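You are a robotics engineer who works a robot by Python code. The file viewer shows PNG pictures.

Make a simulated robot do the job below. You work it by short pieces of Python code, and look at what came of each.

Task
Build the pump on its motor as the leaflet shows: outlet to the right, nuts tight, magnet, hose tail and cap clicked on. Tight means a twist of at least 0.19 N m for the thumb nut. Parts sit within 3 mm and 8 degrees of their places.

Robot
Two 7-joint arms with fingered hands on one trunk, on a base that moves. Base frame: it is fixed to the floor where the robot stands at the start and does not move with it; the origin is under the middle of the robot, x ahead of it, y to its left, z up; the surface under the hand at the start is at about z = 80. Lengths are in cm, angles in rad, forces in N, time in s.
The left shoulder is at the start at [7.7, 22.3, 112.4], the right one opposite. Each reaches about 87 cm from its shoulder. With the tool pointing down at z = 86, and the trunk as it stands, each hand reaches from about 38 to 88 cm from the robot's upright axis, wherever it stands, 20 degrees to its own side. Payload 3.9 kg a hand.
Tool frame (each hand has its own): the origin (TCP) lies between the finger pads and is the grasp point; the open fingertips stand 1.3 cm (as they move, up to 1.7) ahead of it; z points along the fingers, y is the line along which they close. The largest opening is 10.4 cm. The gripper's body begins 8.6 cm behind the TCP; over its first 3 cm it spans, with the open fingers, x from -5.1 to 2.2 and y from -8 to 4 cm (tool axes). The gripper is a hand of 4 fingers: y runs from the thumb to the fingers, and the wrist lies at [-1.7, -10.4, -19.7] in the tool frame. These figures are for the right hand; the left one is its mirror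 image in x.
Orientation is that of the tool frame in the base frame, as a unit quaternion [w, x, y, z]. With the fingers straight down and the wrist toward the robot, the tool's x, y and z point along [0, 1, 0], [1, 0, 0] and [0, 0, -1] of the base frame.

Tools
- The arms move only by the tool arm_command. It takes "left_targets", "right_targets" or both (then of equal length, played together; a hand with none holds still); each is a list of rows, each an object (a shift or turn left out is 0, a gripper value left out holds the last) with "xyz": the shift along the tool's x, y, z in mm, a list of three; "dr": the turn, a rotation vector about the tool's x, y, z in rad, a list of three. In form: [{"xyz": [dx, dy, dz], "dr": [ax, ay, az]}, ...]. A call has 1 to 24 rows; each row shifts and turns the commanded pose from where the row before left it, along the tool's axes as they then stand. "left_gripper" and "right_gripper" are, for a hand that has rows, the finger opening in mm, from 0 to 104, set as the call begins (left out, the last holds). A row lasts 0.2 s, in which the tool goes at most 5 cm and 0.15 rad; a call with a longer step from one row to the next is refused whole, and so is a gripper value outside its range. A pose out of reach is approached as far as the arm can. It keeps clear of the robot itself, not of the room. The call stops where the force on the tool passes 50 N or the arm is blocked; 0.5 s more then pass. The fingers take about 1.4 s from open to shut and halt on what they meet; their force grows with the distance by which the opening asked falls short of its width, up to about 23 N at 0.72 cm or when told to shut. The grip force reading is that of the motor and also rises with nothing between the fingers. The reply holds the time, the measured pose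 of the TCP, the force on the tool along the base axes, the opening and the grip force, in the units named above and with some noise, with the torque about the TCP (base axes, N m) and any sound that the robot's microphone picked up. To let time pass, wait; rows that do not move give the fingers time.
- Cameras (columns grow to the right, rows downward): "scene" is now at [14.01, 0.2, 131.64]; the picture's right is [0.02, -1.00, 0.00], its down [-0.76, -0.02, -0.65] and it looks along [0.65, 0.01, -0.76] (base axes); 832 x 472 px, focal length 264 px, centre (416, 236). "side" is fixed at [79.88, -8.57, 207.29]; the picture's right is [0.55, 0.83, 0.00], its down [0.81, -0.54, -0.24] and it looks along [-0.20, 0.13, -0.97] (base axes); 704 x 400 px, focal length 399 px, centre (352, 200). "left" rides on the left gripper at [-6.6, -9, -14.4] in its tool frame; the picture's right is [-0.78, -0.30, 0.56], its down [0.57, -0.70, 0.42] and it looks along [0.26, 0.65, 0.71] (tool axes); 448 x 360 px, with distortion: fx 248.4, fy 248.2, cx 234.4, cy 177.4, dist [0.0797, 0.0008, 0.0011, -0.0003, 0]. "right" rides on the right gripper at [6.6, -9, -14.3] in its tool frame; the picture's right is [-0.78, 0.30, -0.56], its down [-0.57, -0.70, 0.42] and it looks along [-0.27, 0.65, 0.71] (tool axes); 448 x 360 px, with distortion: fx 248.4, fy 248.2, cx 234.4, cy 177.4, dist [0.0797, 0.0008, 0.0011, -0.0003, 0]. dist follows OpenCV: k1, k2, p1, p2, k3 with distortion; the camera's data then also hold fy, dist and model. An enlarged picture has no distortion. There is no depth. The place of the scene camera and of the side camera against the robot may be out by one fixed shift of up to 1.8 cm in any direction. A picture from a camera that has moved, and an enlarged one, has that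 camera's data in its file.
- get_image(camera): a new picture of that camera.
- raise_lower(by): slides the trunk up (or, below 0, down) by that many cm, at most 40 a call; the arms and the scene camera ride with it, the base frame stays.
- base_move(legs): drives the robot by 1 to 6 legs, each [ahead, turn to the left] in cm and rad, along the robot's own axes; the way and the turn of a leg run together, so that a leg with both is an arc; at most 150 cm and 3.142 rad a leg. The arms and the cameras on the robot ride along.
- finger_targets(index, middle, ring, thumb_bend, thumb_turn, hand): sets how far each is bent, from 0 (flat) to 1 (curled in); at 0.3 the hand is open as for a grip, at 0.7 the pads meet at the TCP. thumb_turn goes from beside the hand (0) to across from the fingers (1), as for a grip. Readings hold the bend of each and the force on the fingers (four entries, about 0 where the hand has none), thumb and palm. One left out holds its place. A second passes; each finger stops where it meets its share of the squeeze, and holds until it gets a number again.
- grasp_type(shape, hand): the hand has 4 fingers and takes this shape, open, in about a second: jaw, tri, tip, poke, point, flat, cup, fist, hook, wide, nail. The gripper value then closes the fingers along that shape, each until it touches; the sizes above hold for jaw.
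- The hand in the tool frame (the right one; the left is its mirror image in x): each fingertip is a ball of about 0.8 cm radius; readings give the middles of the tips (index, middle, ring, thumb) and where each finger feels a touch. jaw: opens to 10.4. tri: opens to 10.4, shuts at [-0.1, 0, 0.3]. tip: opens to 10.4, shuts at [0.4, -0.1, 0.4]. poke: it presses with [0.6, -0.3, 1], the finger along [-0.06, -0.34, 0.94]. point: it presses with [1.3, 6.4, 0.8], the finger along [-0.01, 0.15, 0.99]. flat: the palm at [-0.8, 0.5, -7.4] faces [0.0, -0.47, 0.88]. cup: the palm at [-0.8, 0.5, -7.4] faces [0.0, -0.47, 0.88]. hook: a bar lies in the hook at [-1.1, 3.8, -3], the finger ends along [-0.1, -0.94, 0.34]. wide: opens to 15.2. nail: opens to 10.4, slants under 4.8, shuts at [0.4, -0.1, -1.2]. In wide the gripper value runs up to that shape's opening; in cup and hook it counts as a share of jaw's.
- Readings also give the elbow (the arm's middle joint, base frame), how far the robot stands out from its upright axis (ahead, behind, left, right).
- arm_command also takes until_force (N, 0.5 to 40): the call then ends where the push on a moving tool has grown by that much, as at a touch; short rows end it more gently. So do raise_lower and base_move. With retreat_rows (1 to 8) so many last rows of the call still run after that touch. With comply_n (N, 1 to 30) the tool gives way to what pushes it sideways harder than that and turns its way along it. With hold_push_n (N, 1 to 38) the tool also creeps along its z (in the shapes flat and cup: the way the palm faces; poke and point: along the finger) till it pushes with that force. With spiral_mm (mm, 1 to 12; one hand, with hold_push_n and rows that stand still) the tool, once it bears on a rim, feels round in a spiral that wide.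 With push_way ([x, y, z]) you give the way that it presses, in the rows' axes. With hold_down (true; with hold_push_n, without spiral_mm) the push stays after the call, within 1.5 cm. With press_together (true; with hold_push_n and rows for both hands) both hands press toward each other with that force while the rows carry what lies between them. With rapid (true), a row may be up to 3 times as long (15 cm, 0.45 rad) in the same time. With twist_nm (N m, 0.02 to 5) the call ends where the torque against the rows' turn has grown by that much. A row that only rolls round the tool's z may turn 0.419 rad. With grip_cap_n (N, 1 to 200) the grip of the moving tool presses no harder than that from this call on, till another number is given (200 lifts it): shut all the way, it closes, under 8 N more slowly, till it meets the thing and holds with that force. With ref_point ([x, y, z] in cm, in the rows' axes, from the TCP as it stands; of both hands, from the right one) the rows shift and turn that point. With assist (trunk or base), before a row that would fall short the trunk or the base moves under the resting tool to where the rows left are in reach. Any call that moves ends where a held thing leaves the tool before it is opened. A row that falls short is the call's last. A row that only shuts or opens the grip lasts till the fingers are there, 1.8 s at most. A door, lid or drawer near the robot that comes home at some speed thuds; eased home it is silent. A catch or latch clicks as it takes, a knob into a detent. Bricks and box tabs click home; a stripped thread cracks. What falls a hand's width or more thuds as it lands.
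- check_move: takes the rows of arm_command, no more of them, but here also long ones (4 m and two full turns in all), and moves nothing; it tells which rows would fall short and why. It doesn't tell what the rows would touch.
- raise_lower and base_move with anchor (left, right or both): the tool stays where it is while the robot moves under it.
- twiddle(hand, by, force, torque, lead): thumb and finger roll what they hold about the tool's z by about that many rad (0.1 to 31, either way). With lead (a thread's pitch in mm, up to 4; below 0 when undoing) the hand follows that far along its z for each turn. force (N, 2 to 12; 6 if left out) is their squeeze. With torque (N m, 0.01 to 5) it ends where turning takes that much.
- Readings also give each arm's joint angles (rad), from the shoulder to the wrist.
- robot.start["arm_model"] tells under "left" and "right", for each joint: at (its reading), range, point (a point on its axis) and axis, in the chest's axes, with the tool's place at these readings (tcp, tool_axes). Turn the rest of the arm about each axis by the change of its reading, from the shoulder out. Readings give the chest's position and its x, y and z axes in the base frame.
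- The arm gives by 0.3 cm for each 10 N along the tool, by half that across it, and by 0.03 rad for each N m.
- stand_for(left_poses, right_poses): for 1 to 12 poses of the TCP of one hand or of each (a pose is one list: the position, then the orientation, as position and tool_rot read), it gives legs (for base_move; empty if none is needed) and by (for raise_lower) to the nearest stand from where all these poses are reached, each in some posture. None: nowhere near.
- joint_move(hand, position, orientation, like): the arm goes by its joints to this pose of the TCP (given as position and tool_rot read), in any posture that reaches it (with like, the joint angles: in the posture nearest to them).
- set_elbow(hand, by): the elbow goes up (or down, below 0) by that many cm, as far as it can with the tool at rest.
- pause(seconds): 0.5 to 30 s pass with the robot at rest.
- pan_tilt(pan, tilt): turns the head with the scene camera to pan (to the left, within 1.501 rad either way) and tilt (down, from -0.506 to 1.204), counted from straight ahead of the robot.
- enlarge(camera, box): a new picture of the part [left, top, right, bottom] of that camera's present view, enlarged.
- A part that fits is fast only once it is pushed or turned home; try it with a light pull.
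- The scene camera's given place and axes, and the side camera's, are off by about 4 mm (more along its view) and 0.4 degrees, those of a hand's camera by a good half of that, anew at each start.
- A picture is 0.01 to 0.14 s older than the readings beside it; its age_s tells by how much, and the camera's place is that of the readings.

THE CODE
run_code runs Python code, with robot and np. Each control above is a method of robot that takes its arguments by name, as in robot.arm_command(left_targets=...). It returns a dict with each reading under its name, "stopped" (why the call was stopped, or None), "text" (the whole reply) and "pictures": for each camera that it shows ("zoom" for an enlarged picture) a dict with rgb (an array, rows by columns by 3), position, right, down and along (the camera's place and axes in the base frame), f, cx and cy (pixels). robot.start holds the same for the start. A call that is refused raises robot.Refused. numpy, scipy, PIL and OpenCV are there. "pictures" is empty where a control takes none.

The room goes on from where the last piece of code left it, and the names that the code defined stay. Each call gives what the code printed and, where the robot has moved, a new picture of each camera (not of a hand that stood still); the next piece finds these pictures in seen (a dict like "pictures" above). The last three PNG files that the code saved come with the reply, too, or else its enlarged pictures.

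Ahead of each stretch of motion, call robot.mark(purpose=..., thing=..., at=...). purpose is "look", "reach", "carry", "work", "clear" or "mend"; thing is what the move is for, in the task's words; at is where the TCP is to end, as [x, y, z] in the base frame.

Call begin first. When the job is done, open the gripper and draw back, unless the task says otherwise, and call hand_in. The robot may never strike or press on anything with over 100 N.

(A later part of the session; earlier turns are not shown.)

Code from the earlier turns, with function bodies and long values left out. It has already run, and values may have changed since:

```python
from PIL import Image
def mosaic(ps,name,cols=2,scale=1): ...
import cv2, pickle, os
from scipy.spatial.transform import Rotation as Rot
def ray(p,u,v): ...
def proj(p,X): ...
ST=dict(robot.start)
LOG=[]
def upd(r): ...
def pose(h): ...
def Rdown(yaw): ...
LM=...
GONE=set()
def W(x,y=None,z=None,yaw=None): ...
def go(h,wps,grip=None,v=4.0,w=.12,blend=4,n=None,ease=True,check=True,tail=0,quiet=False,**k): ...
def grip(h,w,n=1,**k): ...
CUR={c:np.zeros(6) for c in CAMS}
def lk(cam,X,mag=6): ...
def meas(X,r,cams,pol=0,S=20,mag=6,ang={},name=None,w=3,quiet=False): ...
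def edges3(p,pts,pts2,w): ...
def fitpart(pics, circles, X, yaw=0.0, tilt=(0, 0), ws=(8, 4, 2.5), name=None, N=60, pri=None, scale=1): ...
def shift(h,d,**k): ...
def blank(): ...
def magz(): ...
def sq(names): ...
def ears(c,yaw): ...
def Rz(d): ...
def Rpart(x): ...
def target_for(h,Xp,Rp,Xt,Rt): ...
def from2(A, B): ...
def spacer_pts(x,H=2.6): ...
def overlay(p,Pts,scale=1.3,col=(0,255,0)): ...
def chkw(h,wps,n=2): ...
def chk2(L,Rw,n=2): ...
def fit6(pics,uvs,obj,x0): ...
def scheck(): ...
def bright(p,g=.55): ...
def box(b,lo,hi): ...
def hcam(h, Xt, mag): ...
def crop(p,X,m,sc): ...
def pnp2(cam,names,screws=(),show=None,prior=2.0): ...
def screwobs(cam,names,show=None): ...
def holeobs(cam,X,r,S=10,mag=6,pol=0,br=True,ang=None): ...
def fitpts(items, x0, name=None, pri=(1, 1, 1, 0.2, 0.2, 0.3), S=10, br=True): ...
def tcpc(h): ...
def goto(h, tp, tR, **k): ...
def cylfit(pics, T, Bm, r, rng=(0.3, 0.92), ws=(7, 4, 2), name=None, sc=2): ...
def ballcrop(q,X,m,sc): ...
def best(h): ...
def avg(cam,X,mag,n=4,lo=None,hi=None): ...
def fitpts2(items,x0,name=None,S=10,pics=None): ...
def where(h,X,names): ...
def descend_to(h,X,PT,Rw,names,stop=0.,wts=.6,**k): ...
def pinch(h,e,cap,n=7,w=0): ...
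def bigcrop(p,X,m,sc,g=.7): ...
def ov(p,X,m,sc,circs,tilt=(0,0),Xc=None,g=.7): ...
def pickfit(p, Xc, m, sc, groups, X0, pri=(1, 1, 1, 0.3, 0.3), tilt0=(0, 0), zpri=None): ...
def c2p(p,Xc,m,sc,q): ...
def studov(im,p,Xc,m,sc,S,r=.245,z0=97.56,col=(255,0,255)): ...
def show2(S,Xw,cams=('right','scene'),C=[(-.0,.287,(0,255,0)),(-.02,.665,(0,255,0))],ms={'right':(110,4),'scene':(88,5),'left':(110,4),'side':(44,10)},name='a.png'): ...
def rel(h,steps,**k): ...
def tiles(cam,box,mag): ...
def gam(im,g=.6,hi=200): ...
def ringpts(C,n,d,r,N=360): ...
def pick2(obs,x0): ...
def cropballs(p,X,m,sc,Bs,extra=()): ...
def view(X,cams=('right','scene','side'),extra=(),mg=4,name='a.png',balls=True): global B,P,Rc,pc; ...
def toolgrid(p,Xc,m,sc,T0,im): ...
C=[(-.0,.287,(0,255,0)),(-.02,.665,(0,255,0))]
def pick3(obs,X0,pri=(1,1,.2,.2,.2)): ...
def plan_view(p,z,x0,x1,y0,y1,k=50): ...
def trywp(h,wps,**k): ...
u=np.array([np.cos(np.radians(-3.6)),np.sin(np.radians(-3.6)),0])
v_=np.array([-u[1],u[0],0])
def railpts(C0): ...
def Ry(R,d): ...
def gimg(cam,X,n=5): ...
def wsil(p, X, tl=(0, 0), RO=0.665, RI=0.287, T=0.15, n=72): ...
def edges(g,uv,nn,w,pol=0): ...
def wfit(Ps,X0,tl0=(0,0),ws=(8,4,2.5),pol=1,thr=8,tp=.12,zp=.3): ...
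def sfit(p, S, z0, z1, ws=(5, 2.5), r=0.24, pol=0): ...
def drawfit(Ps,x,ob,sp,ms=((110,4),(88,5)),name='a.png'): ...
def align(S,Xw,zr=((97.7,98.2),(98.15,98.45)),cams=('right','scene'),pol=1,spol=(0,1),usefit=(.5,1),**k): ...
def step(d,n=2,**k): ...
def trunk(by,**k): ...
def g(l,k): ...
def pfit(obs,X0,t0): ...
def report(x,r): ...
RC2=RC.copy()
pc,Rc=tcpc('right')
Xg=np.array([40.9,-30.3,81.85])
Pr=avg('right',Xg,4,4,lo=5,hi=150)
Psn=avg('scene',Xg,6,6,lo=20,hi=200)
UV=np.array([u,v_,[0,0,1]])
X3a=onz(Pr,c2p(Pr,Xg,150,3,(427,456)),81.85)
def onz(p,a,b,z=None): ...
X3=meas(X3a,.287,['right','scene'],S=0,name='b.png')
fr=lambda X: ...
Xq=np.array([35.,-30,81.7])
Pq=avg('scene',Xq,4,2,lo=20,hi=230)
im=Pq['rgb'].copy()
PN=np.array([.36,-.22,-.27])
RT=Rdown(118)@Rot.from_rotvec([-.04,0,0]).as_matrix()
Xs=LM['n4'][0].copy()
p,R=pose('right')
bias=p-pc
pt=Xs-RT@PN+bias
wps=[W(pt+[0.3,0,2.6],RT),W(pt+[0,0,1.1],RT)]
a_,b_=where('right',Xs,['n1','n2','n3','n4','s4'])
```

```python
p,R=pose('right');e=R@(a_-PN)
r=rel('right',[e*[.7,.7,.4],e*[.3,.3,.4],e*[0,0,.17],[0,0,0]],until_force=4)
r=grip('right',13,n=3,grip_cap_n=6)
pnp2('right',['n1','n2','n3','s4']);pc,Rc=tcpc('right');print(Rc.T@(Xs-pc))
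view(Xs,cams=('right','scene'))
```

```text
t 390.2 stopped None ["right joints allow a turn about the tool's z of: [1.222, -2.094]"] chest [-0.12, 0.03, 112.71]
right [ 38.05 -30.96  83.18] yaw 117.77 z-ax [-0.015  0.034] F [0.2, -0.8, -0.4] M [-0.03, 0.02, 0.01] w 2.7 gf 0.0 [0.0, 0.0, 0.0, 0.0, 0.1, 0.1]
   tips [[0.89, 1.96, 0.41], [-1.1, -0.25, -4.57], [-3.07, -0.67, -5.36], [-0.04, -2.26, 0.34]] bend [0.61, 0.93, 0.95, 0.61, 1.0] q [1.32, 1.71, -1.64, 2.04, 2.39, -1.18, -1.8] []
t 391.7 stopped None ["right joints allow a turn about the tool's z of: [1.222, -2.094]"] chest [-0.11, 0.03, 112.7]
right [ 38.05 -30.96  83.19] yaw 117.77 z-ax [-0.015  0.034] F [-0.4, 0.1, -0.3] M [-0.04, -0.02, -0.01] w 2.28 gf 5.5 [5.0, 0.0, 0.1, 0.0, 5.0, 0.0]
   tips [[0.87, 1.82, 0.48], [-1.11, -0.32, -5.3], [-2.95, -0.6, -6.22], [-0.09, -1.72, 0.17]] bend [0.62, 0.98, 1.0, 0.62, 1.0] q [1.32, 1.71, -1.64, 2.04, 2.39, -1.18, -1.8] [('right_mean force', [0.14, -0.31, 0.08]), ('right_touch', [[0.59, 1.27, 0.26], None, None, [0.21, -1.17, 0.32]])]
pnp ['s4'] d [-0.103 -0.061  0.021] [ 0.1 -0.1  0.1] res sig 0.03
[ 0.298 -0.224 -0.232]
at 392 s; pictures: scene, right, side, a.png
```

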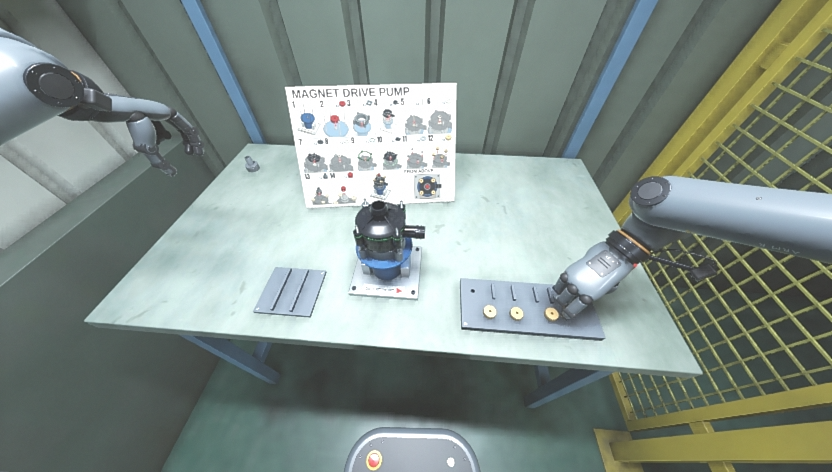

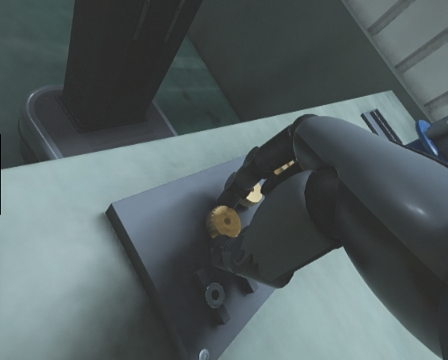

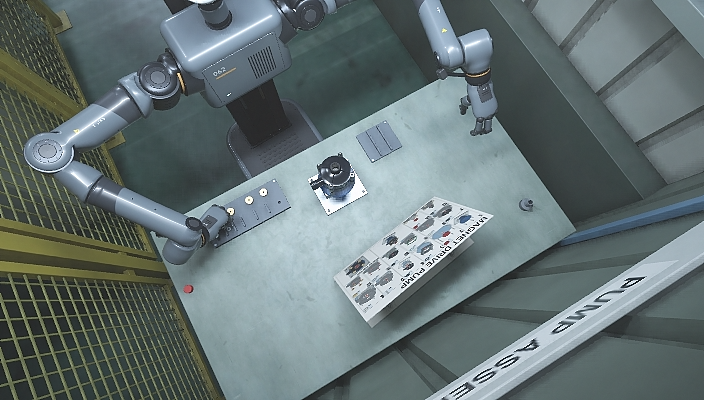

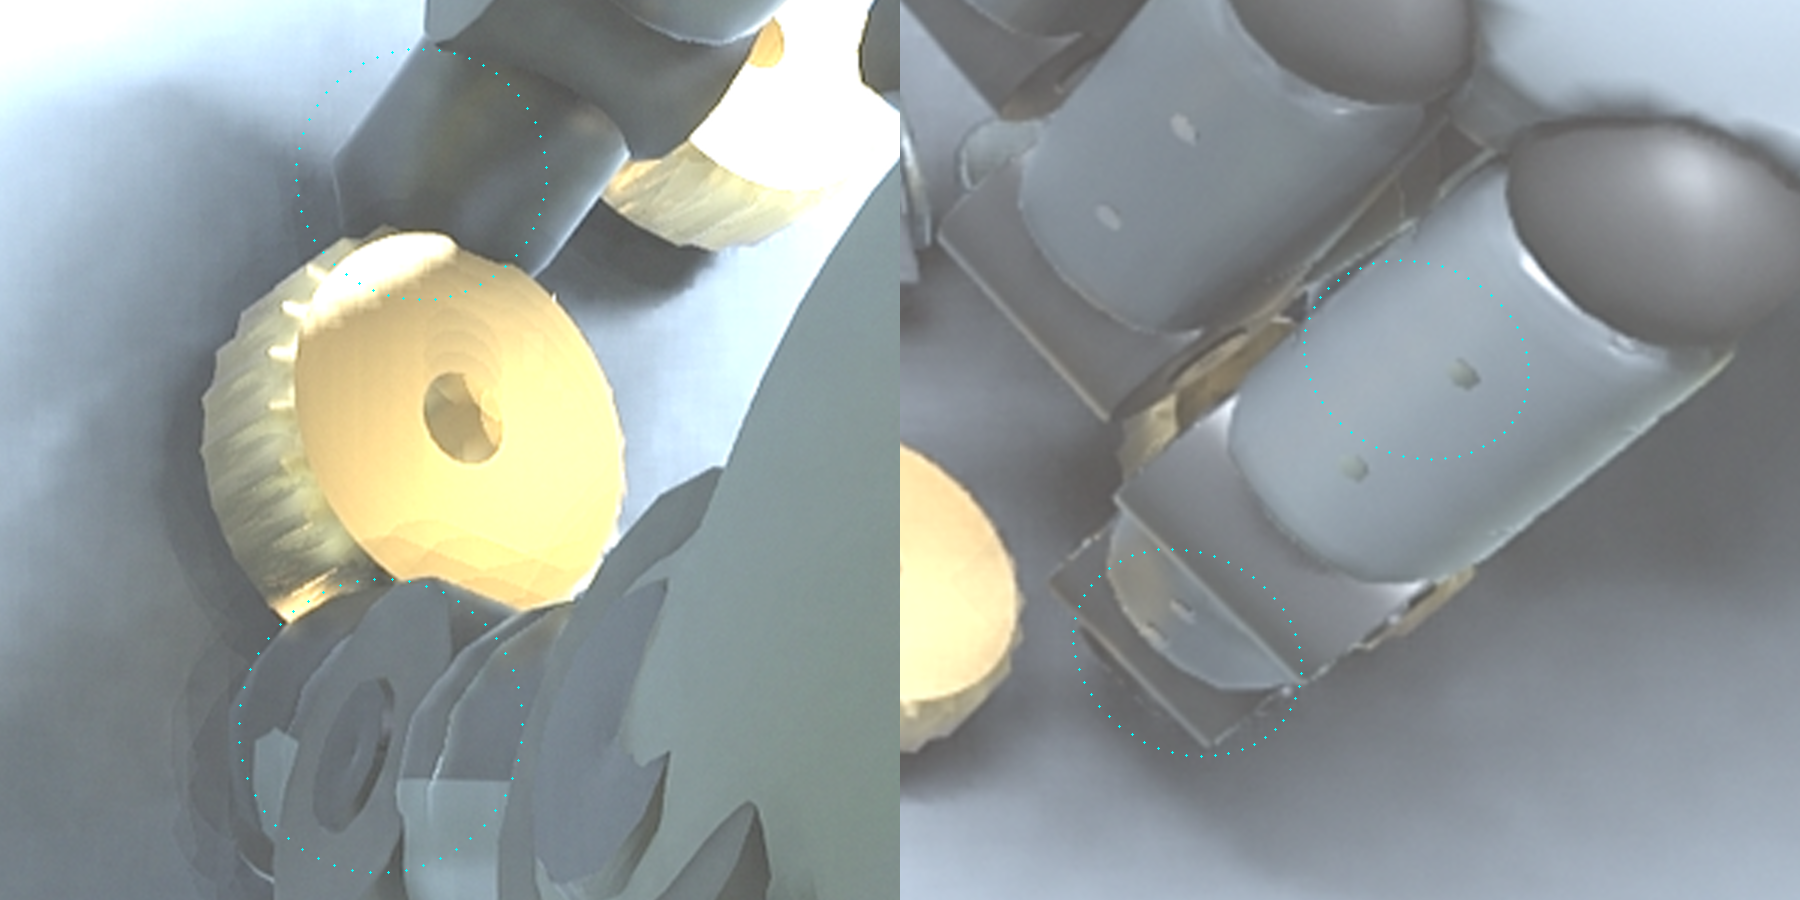

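```python
d=-2.9*u-.75*v_;p,R=pose('right')
robot.mark(purpose='mend',thing='thumb nut',at=(p+d).round(1).tolist())
r=rel('right',[d*.08+[0,0,.3],d*.3+[0,0,.1],d*.38,d*.2+[0,0,-.15],d*.04+[0,0,-.22],[0,0,0]])
if r['stopped'] is None:
    r=rel('right',[[0,0,0],[0,0,0],[0,0,.6],[0,0,1.5],[0,0,1.2],[0,0,.4]],grip=31)
    Xn=Xs+d+[-.1,.15,0];Xn=meas(Xn,.28,['right'],S=25,name='b.png');print(Xn,fr(Xn))
```

```text
t 393.3 stopped None ["right joints allow a turn about the tool's z of: [1.222, -2.094]"] chest [-0.12, 0.03, 112.71]
right [ 35.1  -31.5   83.14] yaw 117.77 z-ax [-0.015  0.034] F [0.2, 0.3, -0.8] M [0.02, 0.01, -0.02] w 2.28 gf 6.5 [5.0, 0.0, 0.0, 0.1, 5.0, 0.1]
   tips [[0.87, 1.82, 0.48], [-1.1, -0.33, -5.68], [-3.02, -0.43, -6.45], [-0.09, -1.72, 0.17]] bend [0.62, 1.0, 1.0, 0.62, 1.0] q [1.29, 1.8, -1.65, 2.13, 2.38, -1.17, -1.82] [('right_touch', [[0.66, 1.32, 0.33], None, None, [0.22, -1.04, 0.38]])]
t 395.6 stopped None ["right joints allow a turn about the tool's z of: [1.047, -2.094]"] chest [-0.11, 0.03, 112.7]
right [ 35.31 -31.56  86.76] yaw 117.77 z-ax [-0.015  0.034] F [0.3, -0.2, -1.1] M [0.04, 0.01, 0.0] w 3.11 gf 0.1 [0.0, 0.0, 0.0, 0.1, 0.1, 0.1]
   tips [[0.85, 2.22, 0.47], [-1.08, -0.37, -4.59], [-2.97, -0.78, -5.44], [-0.11, -2.41, 0.34]] bend [0.59, 0.93, 0.95, 0.58, 1.0] q [1.34, 1.86, -1.59, 2.16, 2.41, -1.25, -1.78] []
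   right [ 34.8   -31.693  83.297] r 0.287 rms 0.15 n 36
[ 34.8   -31.693  83.297] [-6.15 -3.52  0.72]
at 396 s; pictures: scene, right, side, b.png
```

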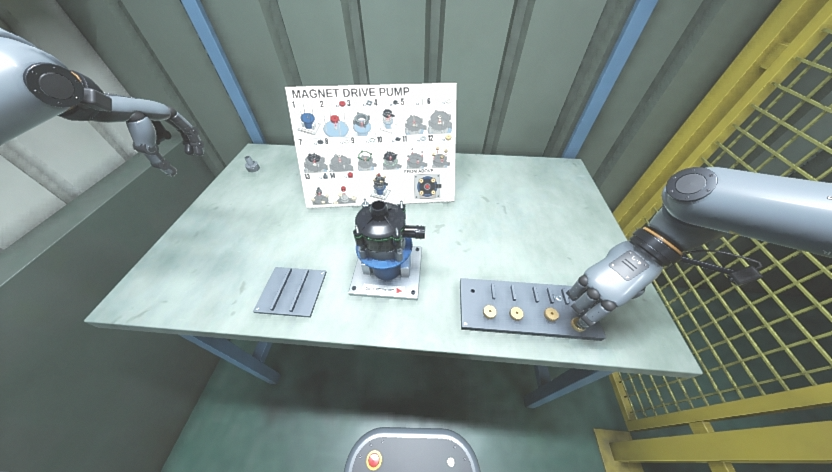

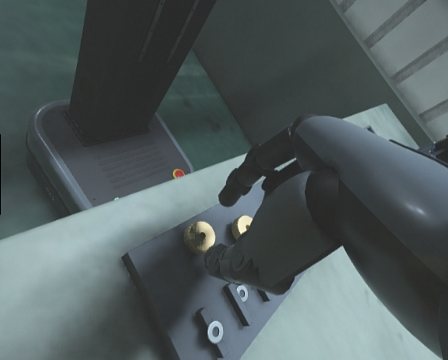

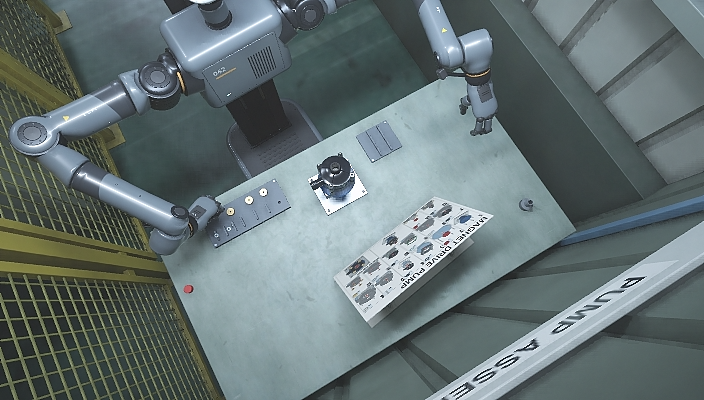

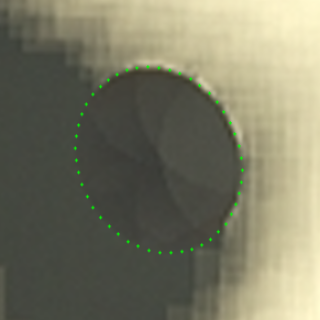

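```python
LM['n4']=type(LM['n4'])([Xn.copy(),LM['n4'][1],LM['n4'][2]])
PW=np.array([.41,-.22,-.75]);RT=Rdown(164)@Rot.from_rotvec([-.012,0,0]).as_matrix()
pt=X3-RT@PW+[.18,.15,.07]
robot.mark(purpose='mend',thing='steel washer',at=pt.round(1).tolist())
wps=[W(pt+[-.6,0,4.6],Rdown(155)),W(pt+[0,0,1.7],RT)]
print(pt,trywp('right',wps,v=2,w=.13,blend=2))
r=upd(robot.grasp_type(shape='nail',hand='right'))
r=go('right',wps,grip=13.5,v=2,w=.13,blend=2,tail=1)
a_,b_=where('right',X3,['n1','n2','n3','s4','f3'])
view(X3,cams=('right','scene'),extra=())
```

```text
[ 40.883 -29.855  81.17 ] (8, 'every row is in reach')
t 399.0 stopped None ["right joints allow a turn about the tool's z of: [1.92, -1.222]"] chest [-0.12, 0.03, 112.7]
right [ 40.81 -29.78  83.06] yaw 163.90 z-ax [-0.009  0.008] F [0.6, 0.3, -0.6] M [0.03, -0.03, 0.05] w 1.59 gf 6.2 [0.1, 0.1, 0.1, 0.0, 0.0, 0.1]
   tips [[0.72, 1.18, -1.27], [-1.09, -0.33, -4.66], [-2.99, -0.72, -5.47], [0.13, -1.77, -1.42]] bend [0.74, 0.93, 0.96, 0.5, 1.0] q [1.36, 1.41, -1.61, 1.93, 2.18, -1.55, -2.22] []
pnp ['s4', 'f3'] d [ 0.087 -0.152  0.035] [-0.2  0.1  0.6] res sig 0.47
in tool: cam [ 0.419 -0.451  1.023] read [ 0.662 -0.202  1.207]
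at 399 s; pictures: scene, right, side, a.png
```

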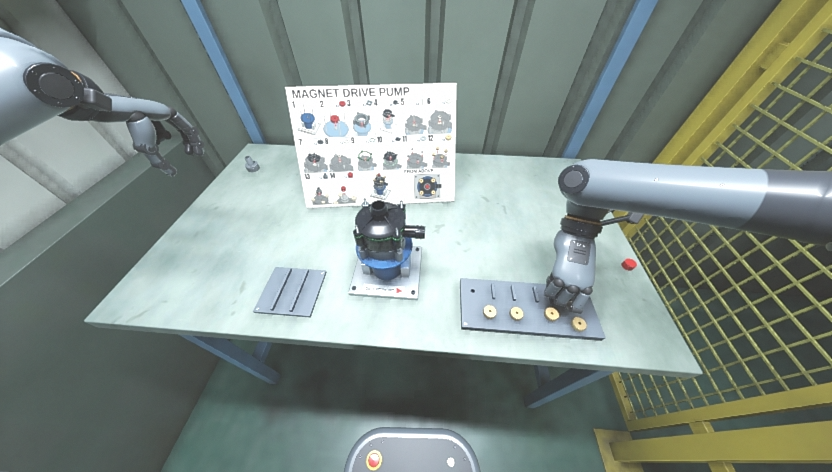

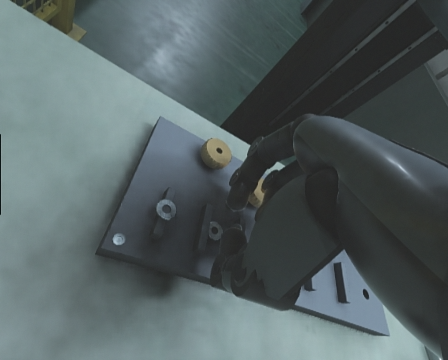

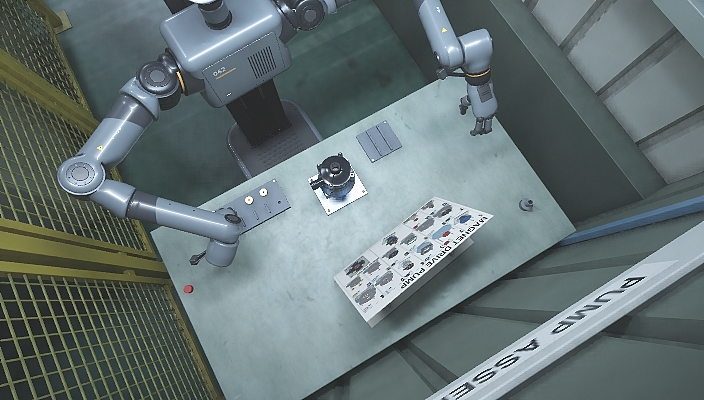

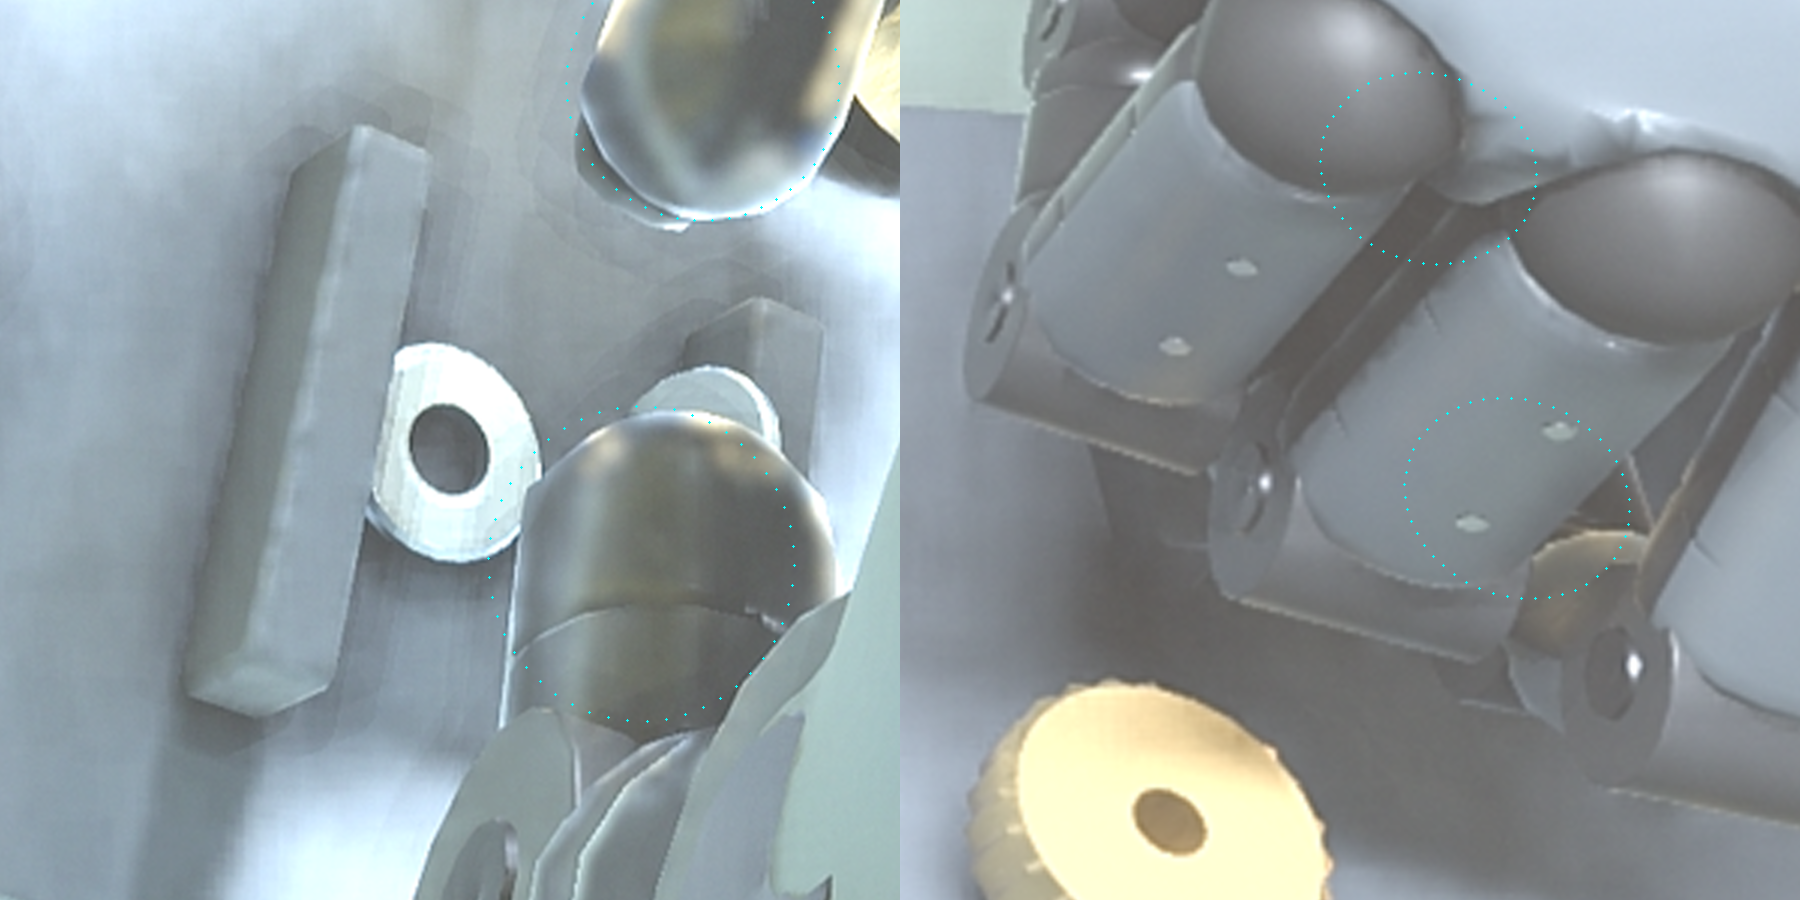

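```python
pnp2('scene',['n1','n2','n3','s4','NL','NR','FL','FR'])
Xn=meas(LM['n4'][0],.28,['scene'],S=8);LM['n4']=type(LM['n4'])([Xn.copy(),LM['n4'][1],0])
for n in ('n1','n2','n3'): LM[n]=type(LM[n])([LM[n][0],LM[n][1],0])
a_,b_=where('right',X3,['n4','s4','f3']);print(CUR['right'])
r=upd(robot.get_image(camera='right'));print(ST['right_fingertips'],ST['right_grip_width'])
blank()
```

```text
pnp ['n1', 'n2', 'n3', 'NL', 'NR'] d [-0.025  0.016  0.008] [ 0.2  0.5 -0.2] res sig 2.86
   scene [ 34.779 -31.675  83.297] r 0.278 rms 0.03 n 72
pnp ['n4', 's4', 'f3'] d [ 0.105 -0.149  0.002] [ 0.6 -0.8 -0.1] res sig 1.45
in tool: cam [ 0.409 -0.438  1.052] read [ 0.662 -0.202  1.207]
[ 0.105 -0.149  0.002  0.001 -0.001 -0.   ]
[[0.72, 1.18, -1.27], [-1.09, -0.33, -4.66], [-2.99, -0.72, -5.47], [0.13, -1.77, -1.42]] 1.59
at 399 s; pictures: z.png
```

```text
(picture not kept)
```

```python
p,R=pose('right');e=R@(a_-[.41,-.25,-.75]);print(e)
r=rel('right',[e*[.7,.7,.3],e*[.3,.3,.3],e*[0,0,.25],e*[0,0,.15],[0,0,-.1],[0,0,-.08]],until_force=4)
a_,b_=where('right',X3,['n4','s4','f3'])
view(X3,cams=('right','scene'),extra=())
```

```text
[ 0.165 -0.036 -1.804]
t 400.7 stopped None ["right joints allow a turn about the tool's z of: [1.92, -1.222]"] chest [-0.13, 0.05, 112.68]
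right [ 40.91 -29.81  81.08] yaw 163.90 z-ax [-0.009  0.008] F [-0.6, -0.8, 1.5] M [-0.03, 0.05, -0.02] w 1.32 gf 0.0 [0.9, 0.0, 0.0, 0.0, 1.0, 0.1]
   tips [[0.77, 1.27, -1.22], [-1.06, -0.43, -4.57], [-3.09, -0.64, -5.39], [0.07, -1.49, -1.41]] bend [0.73, 0.93, 0.95, 0.5, 1.0] q [1.36, 1.38, -1.65, 1.9, 2.17, -1.51, -2.24] [('right_touch', [[0.76, 1.24, -0.47], None, None, [0.55, -1.0, -0.48]])]
pnp ['n4', 's4', 'f3'] d [ 0.011 -0.165  0.027] [ 0.  -0.7  0.5] res sig 1.13
in tool: cam [ 0.411 -0.161 -0.764] read [ 0.65  -0.076 -0.772]
at 401 s; pictures: scene, right, side, a.png
```

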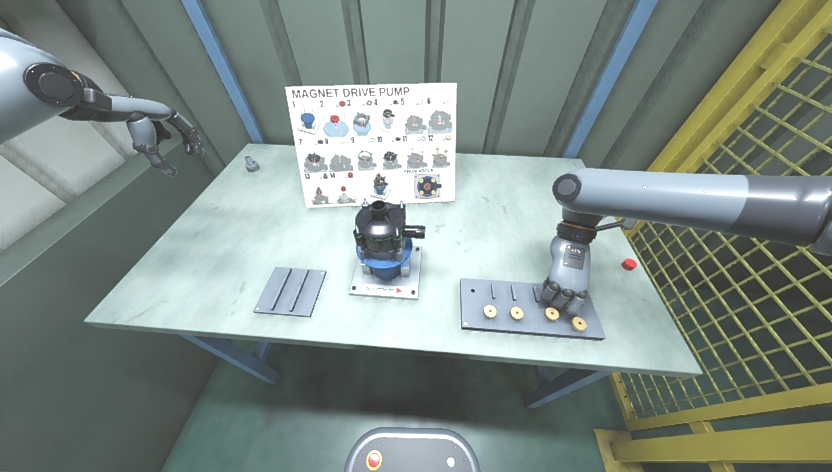

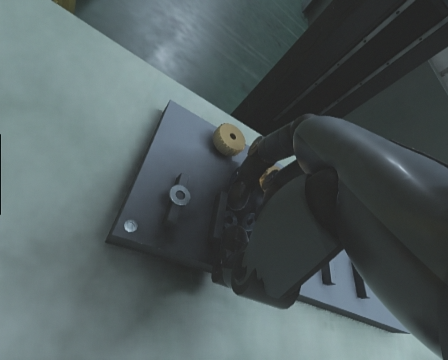

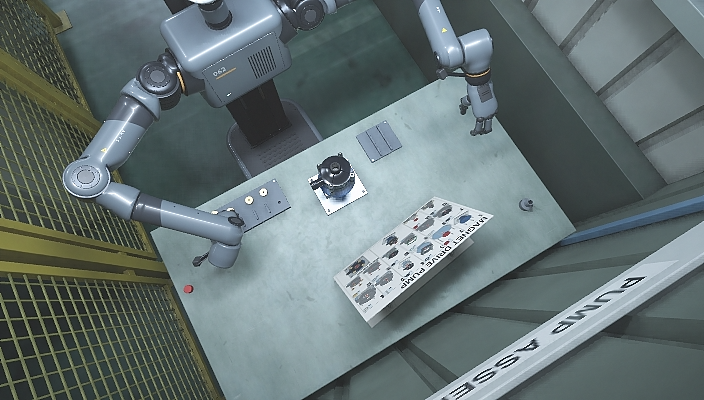

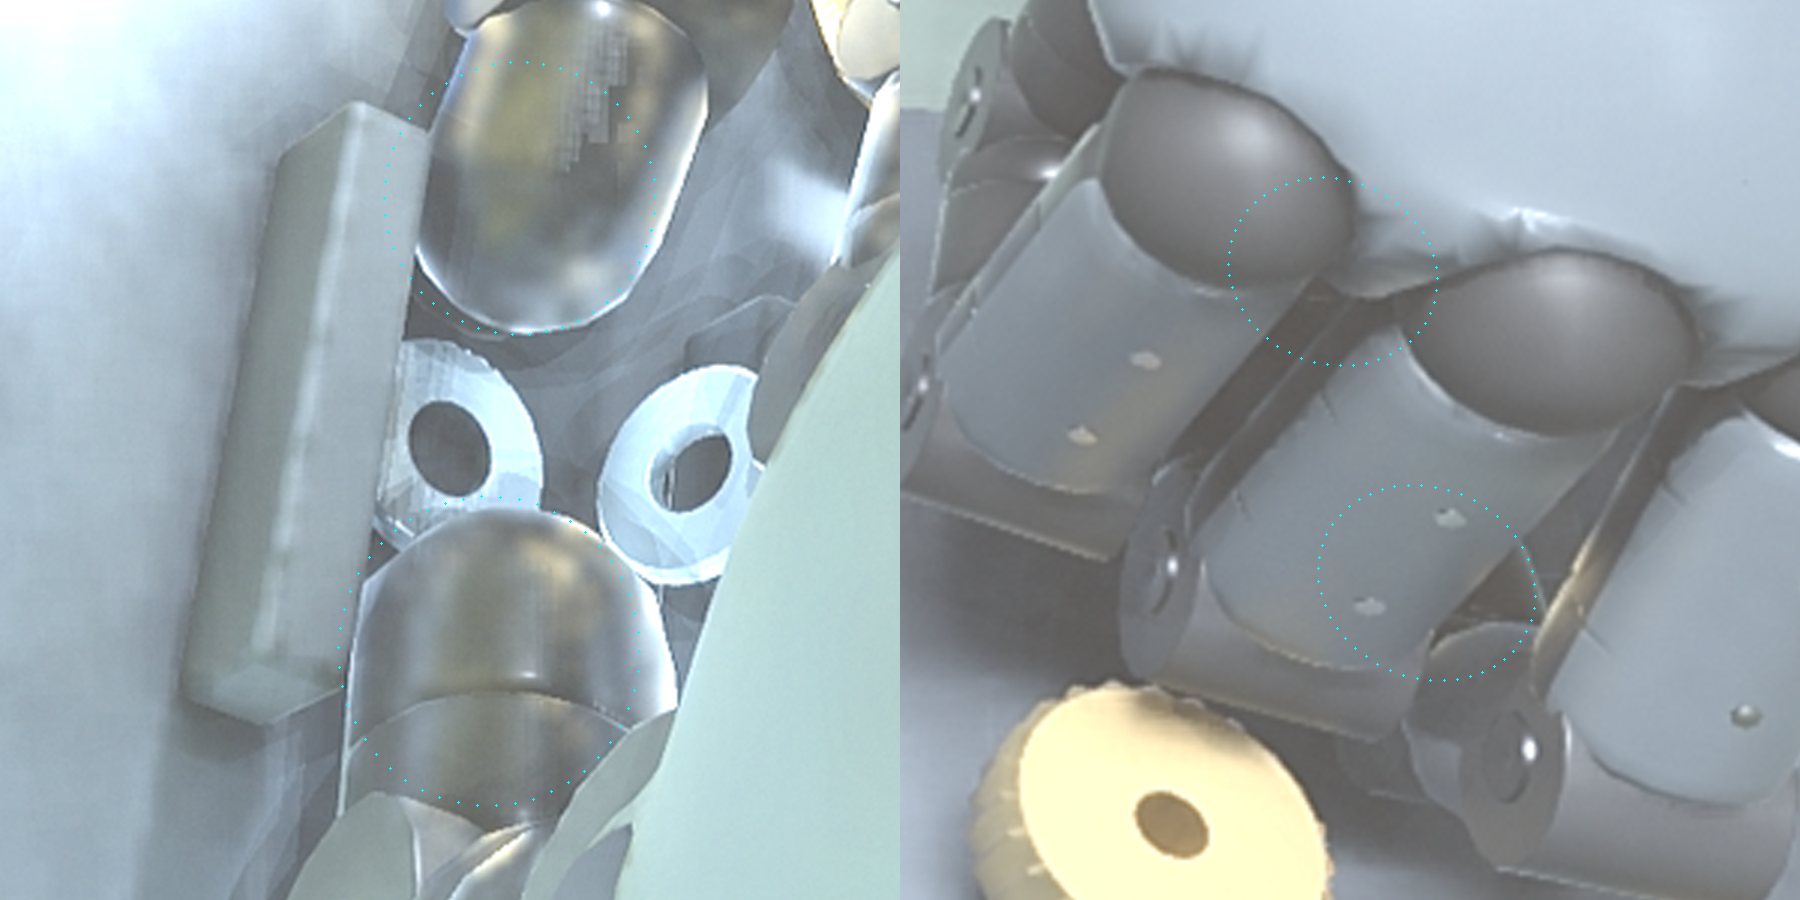

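```python
r=trunk(-.07)
r=grip('right',4,n=3,grip_cap_n=6)
a_,b_=where('right',X3,['n4','s4'])
view(X3,cams=('right',),extra=())
```

```text
t 401.5 None moved [-0.01 -0.01  0.01] F [0.5, -0.7, 3.4] w 1.36 [1.5, 0.0, 0.0, 0.1, 1.7, 0.1] [[0.91, 1.33, -0.39], None, None, [0.47, -0.97, -0.57]] [-0.15, 0.05, 112.68]
t 402.8 stopped None ["right joints allow a turn about the tool's z of: [1.92, -1.222]"] chest [-0.14, 0.06, 112.68]
right [ 40.93 -29.8   81.09] yaw 163.90 z-ax [-0.009  0.008] F [0.8, -0.3, 3.7] M [-0.03, 0.03, 0.0] w 1.02 gf 6.0 [5.5, 0.0, 0.0, 0.0, 5.5, 0.0]
   tips [[0.85, 1.09, -1.31], [-1.05, -0.33, -5.37], [-2.99, -0.65, -6.21], [0.12, -1.2, -1.36]] bend [0.74, 0.99, 1.0, 0.5, 1.0] q [1.36, 1.38, -1.65, 1.9, 2.17, -1.51, -2.24] [('right_mean force', [0.24, -0.27, 3.96]), ('right_touch', [[0.47, 0.67, -0.63], None, None, [0.31, -0.72, -0.6]])]
pnp ['n4', 's4'] d [-0.014 -0.145  0.159] [ 0.3 -0.3 -0.4] res sig 0.3
in tool: cam [ 0.43  -0.15  -0.846] read [ 0.665 -0.06  -0.762]
at 403 s; pictures: scene, right, side, a.png
```

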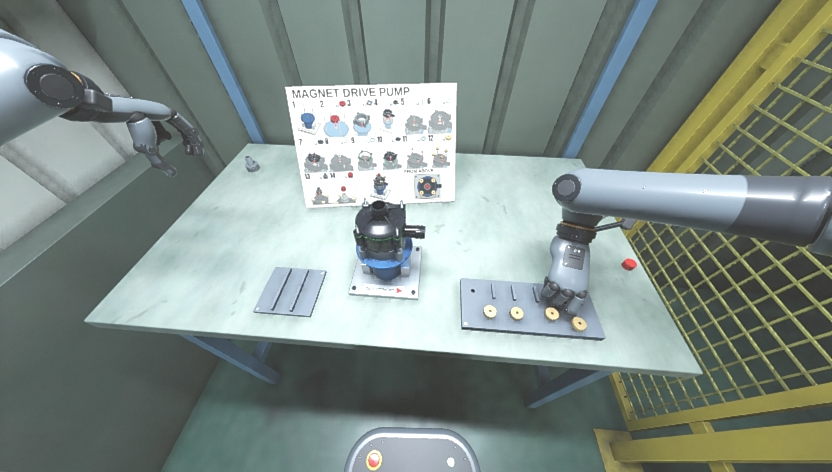

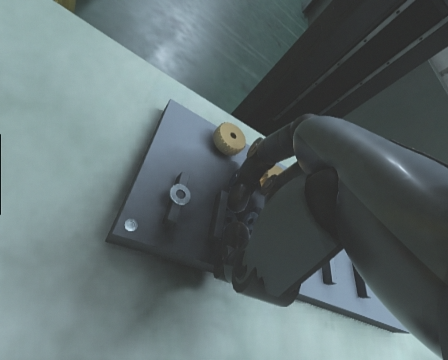

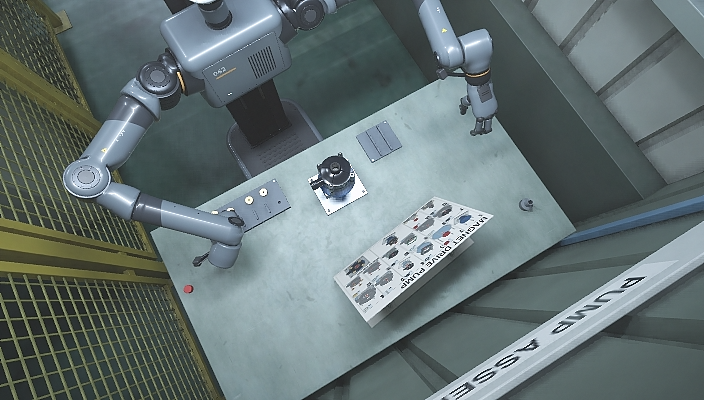

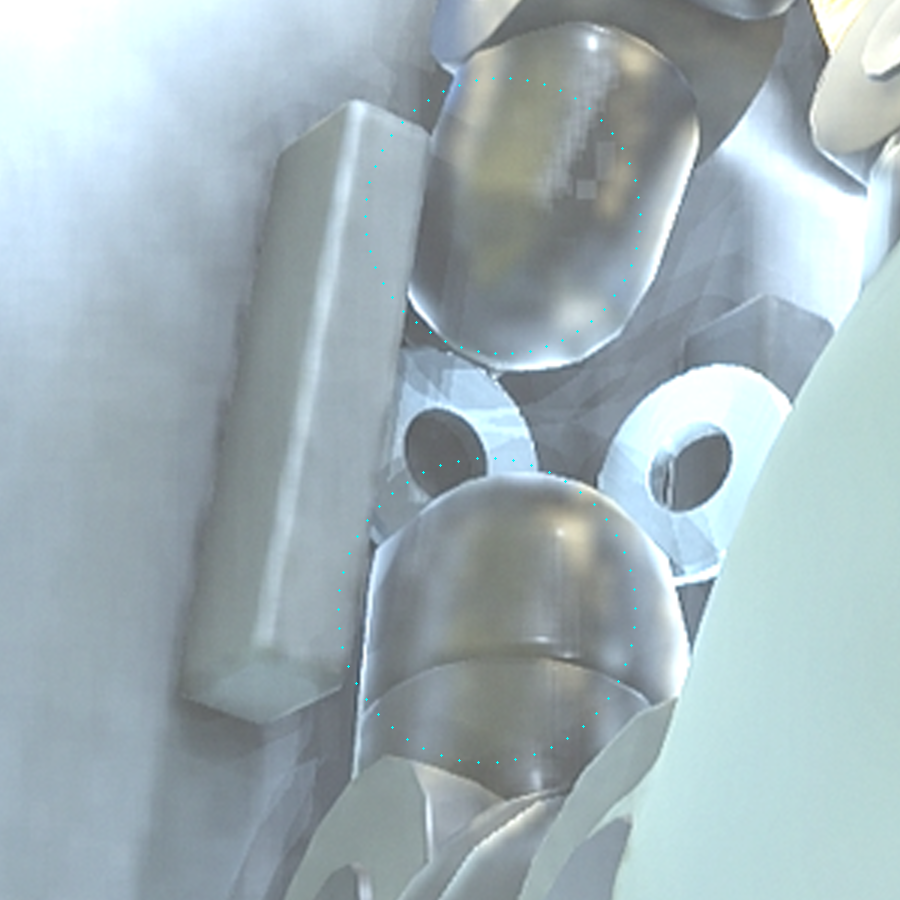

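```python
GONE.add('f3');robot.mark(purpose='carry',thing='steel washer',at=[44.9,10.1,97.9])
r=rel('right',[[0,0,.3],[0,0,.6],[0,0,.8],[0,0,.8],[0,0,.5]])
pnp2('right',['n4','n3','s4']);pc,Rc=tcpc('right');WN=np.array([.43,-.2,-.75]);Xw=pc+Rc@WN
Pw=avg('right',Xw,6,6,lo=5,hi=110)
mosaic([ov(Pw,Xw,75,6,[]),ov(Pw,Xw,75,6,C)],'a.png',2)
```

```text
t 404.1 stopped None ["right joints allow a turn about the tool's z of: [1.92, -1.222]"] chest [-0.13, 0.04, 112.68]
right [ 40.87 -29.82  84.03] yaw 163.90 z-ax [-0.006  0.008] F [-0.1, -0.3, 0.9] M [-0.01, -0.01, 0.0] w 0.66 gf 6.1 [4.7, 0.1, 0.0, 0.0, 4.7, 0.0]
   tips [[0.81, 0.95, -1.17], [-1.08, -0.2, -5.69], [-3.02, -0.54, -6.39], [0.13, -1.26, -1.37]] bend [0.74, 1.0, 1.0, 0.5, 1.0] q [1.4, 1.43, -1.62, 1.93, 2.2, -1.56, -2.22] [('right_touch', [[0.41, 0.52, -0.47], None, None, [0.26, -0.69, -0.45]])]
pnp ['n4', 's4'] d [ 0.007 -0.121  0.025] [ 0.6 -0.3 -0.5] res sig 0.32
at 404 s; pictures: scene, right, side, a.png
```

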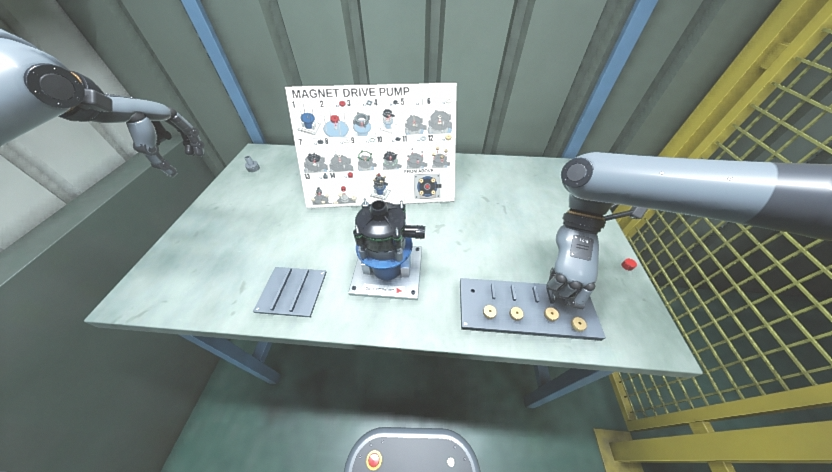

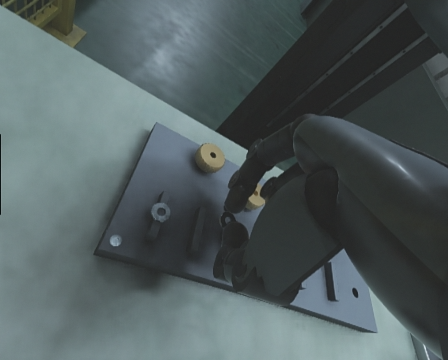

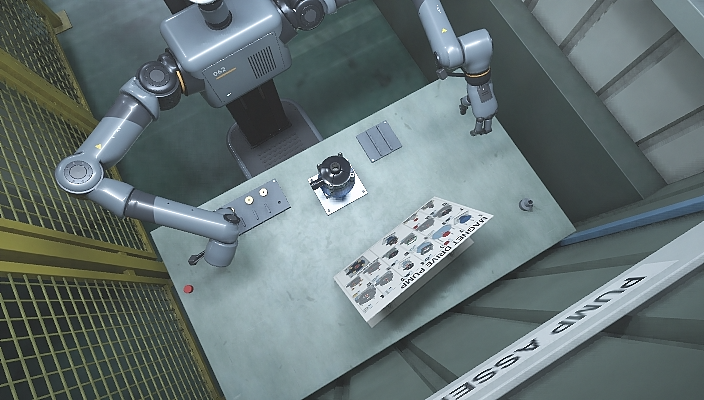

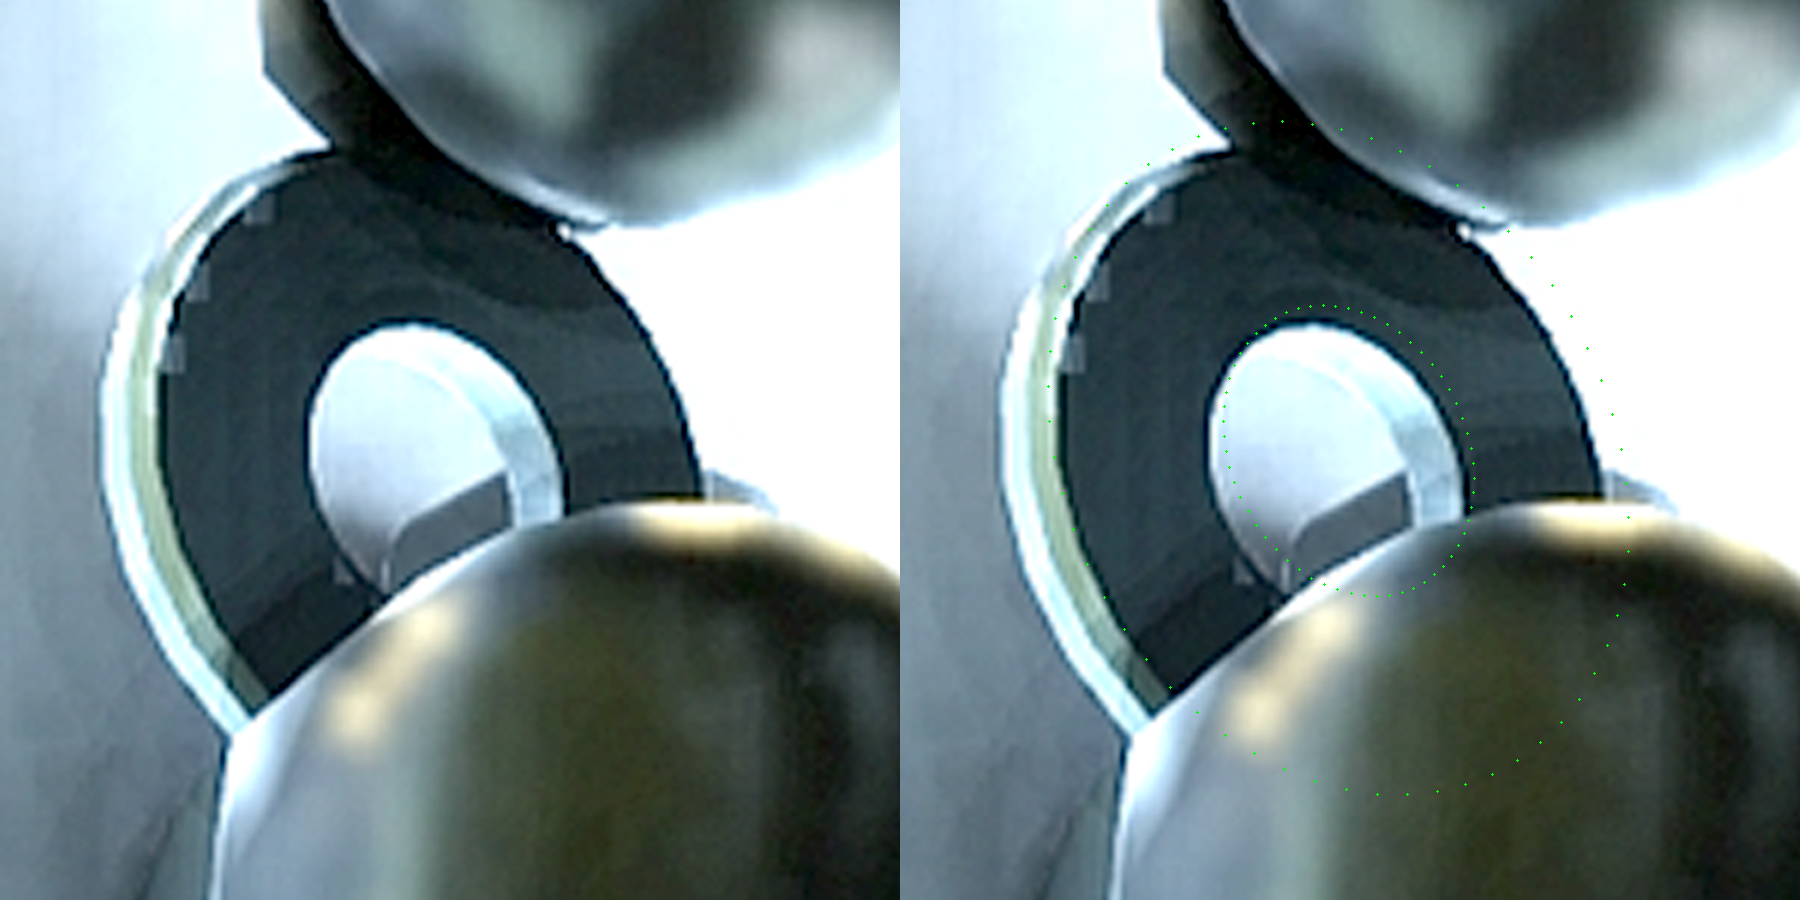

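```python
WN=np.array([.43,-.22,-.70]);S=LM['NL'][0].copy();p,R=pose('right');RN=Ry(R,89-163.9)
pf=S+[0,0,.6]-RN@WN+[.3,.05,.07]
wps=[W(p+[0.5,1,5],Ry(R,-5)),W([45,-14,99.5],Ry(R,-35)),W([45,2,102.7],Ry(R,-65)),W(pf+[0,-.3,2.6],RN),W(pf,RN)]
print(pf,trywp('right',wps,v=3.8,w=.12,blend=3))
r=go('right',wps,v=3.8,w=.12,blend=3,tail=1)
pnp2('scene',['NR','FL','FR','n1','n3']);pnp2('right',['NR','FL','FR']);pc,Rc=tcpc('right');Xw=pc+Rc@WN;print(pc,Xw,Xw-S)
P=show2(S,Xw)
```

```text
[45.342 10.002 98.906] (15, 'every row is in reach')
t 408.0 stopped stopped in row 16 (right hand): the held thing left the tool; the commanded pose is now the measured one ["right joints allow a turn about the tool's z of: [0.873, -2.967]", 'heard: thud', 'stopped in row 16 (right hand): the held thing left the tool; the commanded pose is now the measured one'] chest [-0.12, 0.03, 112.67]
right [45.34  9.99 98.81] yaw 89.20 z-ax [0.    0.004] F [-0.1, -0.1, 0.0] M [0.02, 0.02, 0.0] w 0.35 gf 0.1 [0.1, 0.0, 0.0, 0.0, 0.0, 0.0]
   tips [[0.73, 0.84, -1.17], [-1.07, -0.36, -4.69], [-2.97, -0.6, -5.55], [0.02, -1.04, -1.33]] bend [0.75, 0.94, 0.96, 0.52, 1.0] q [2.01, 0.86, -1.7, 2.0, 2.19, -0.6, -0.29] []
pnp ['NR', 'n1', 'n3'] d [-0.019  0.016  0.03 ] [ 0.4  0.4 -0.3] res sig 2.17
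pnp ['NR'] d [-0.026  0.072 -0.048] [-0.1 -0.1 -0. ] res sig 0.02
[45.205  9.976 98.695] [44.77   9.759 99.393] [0.166 0.025 0.461]
at 408 s; pictures: scene, right, side, a.png
```

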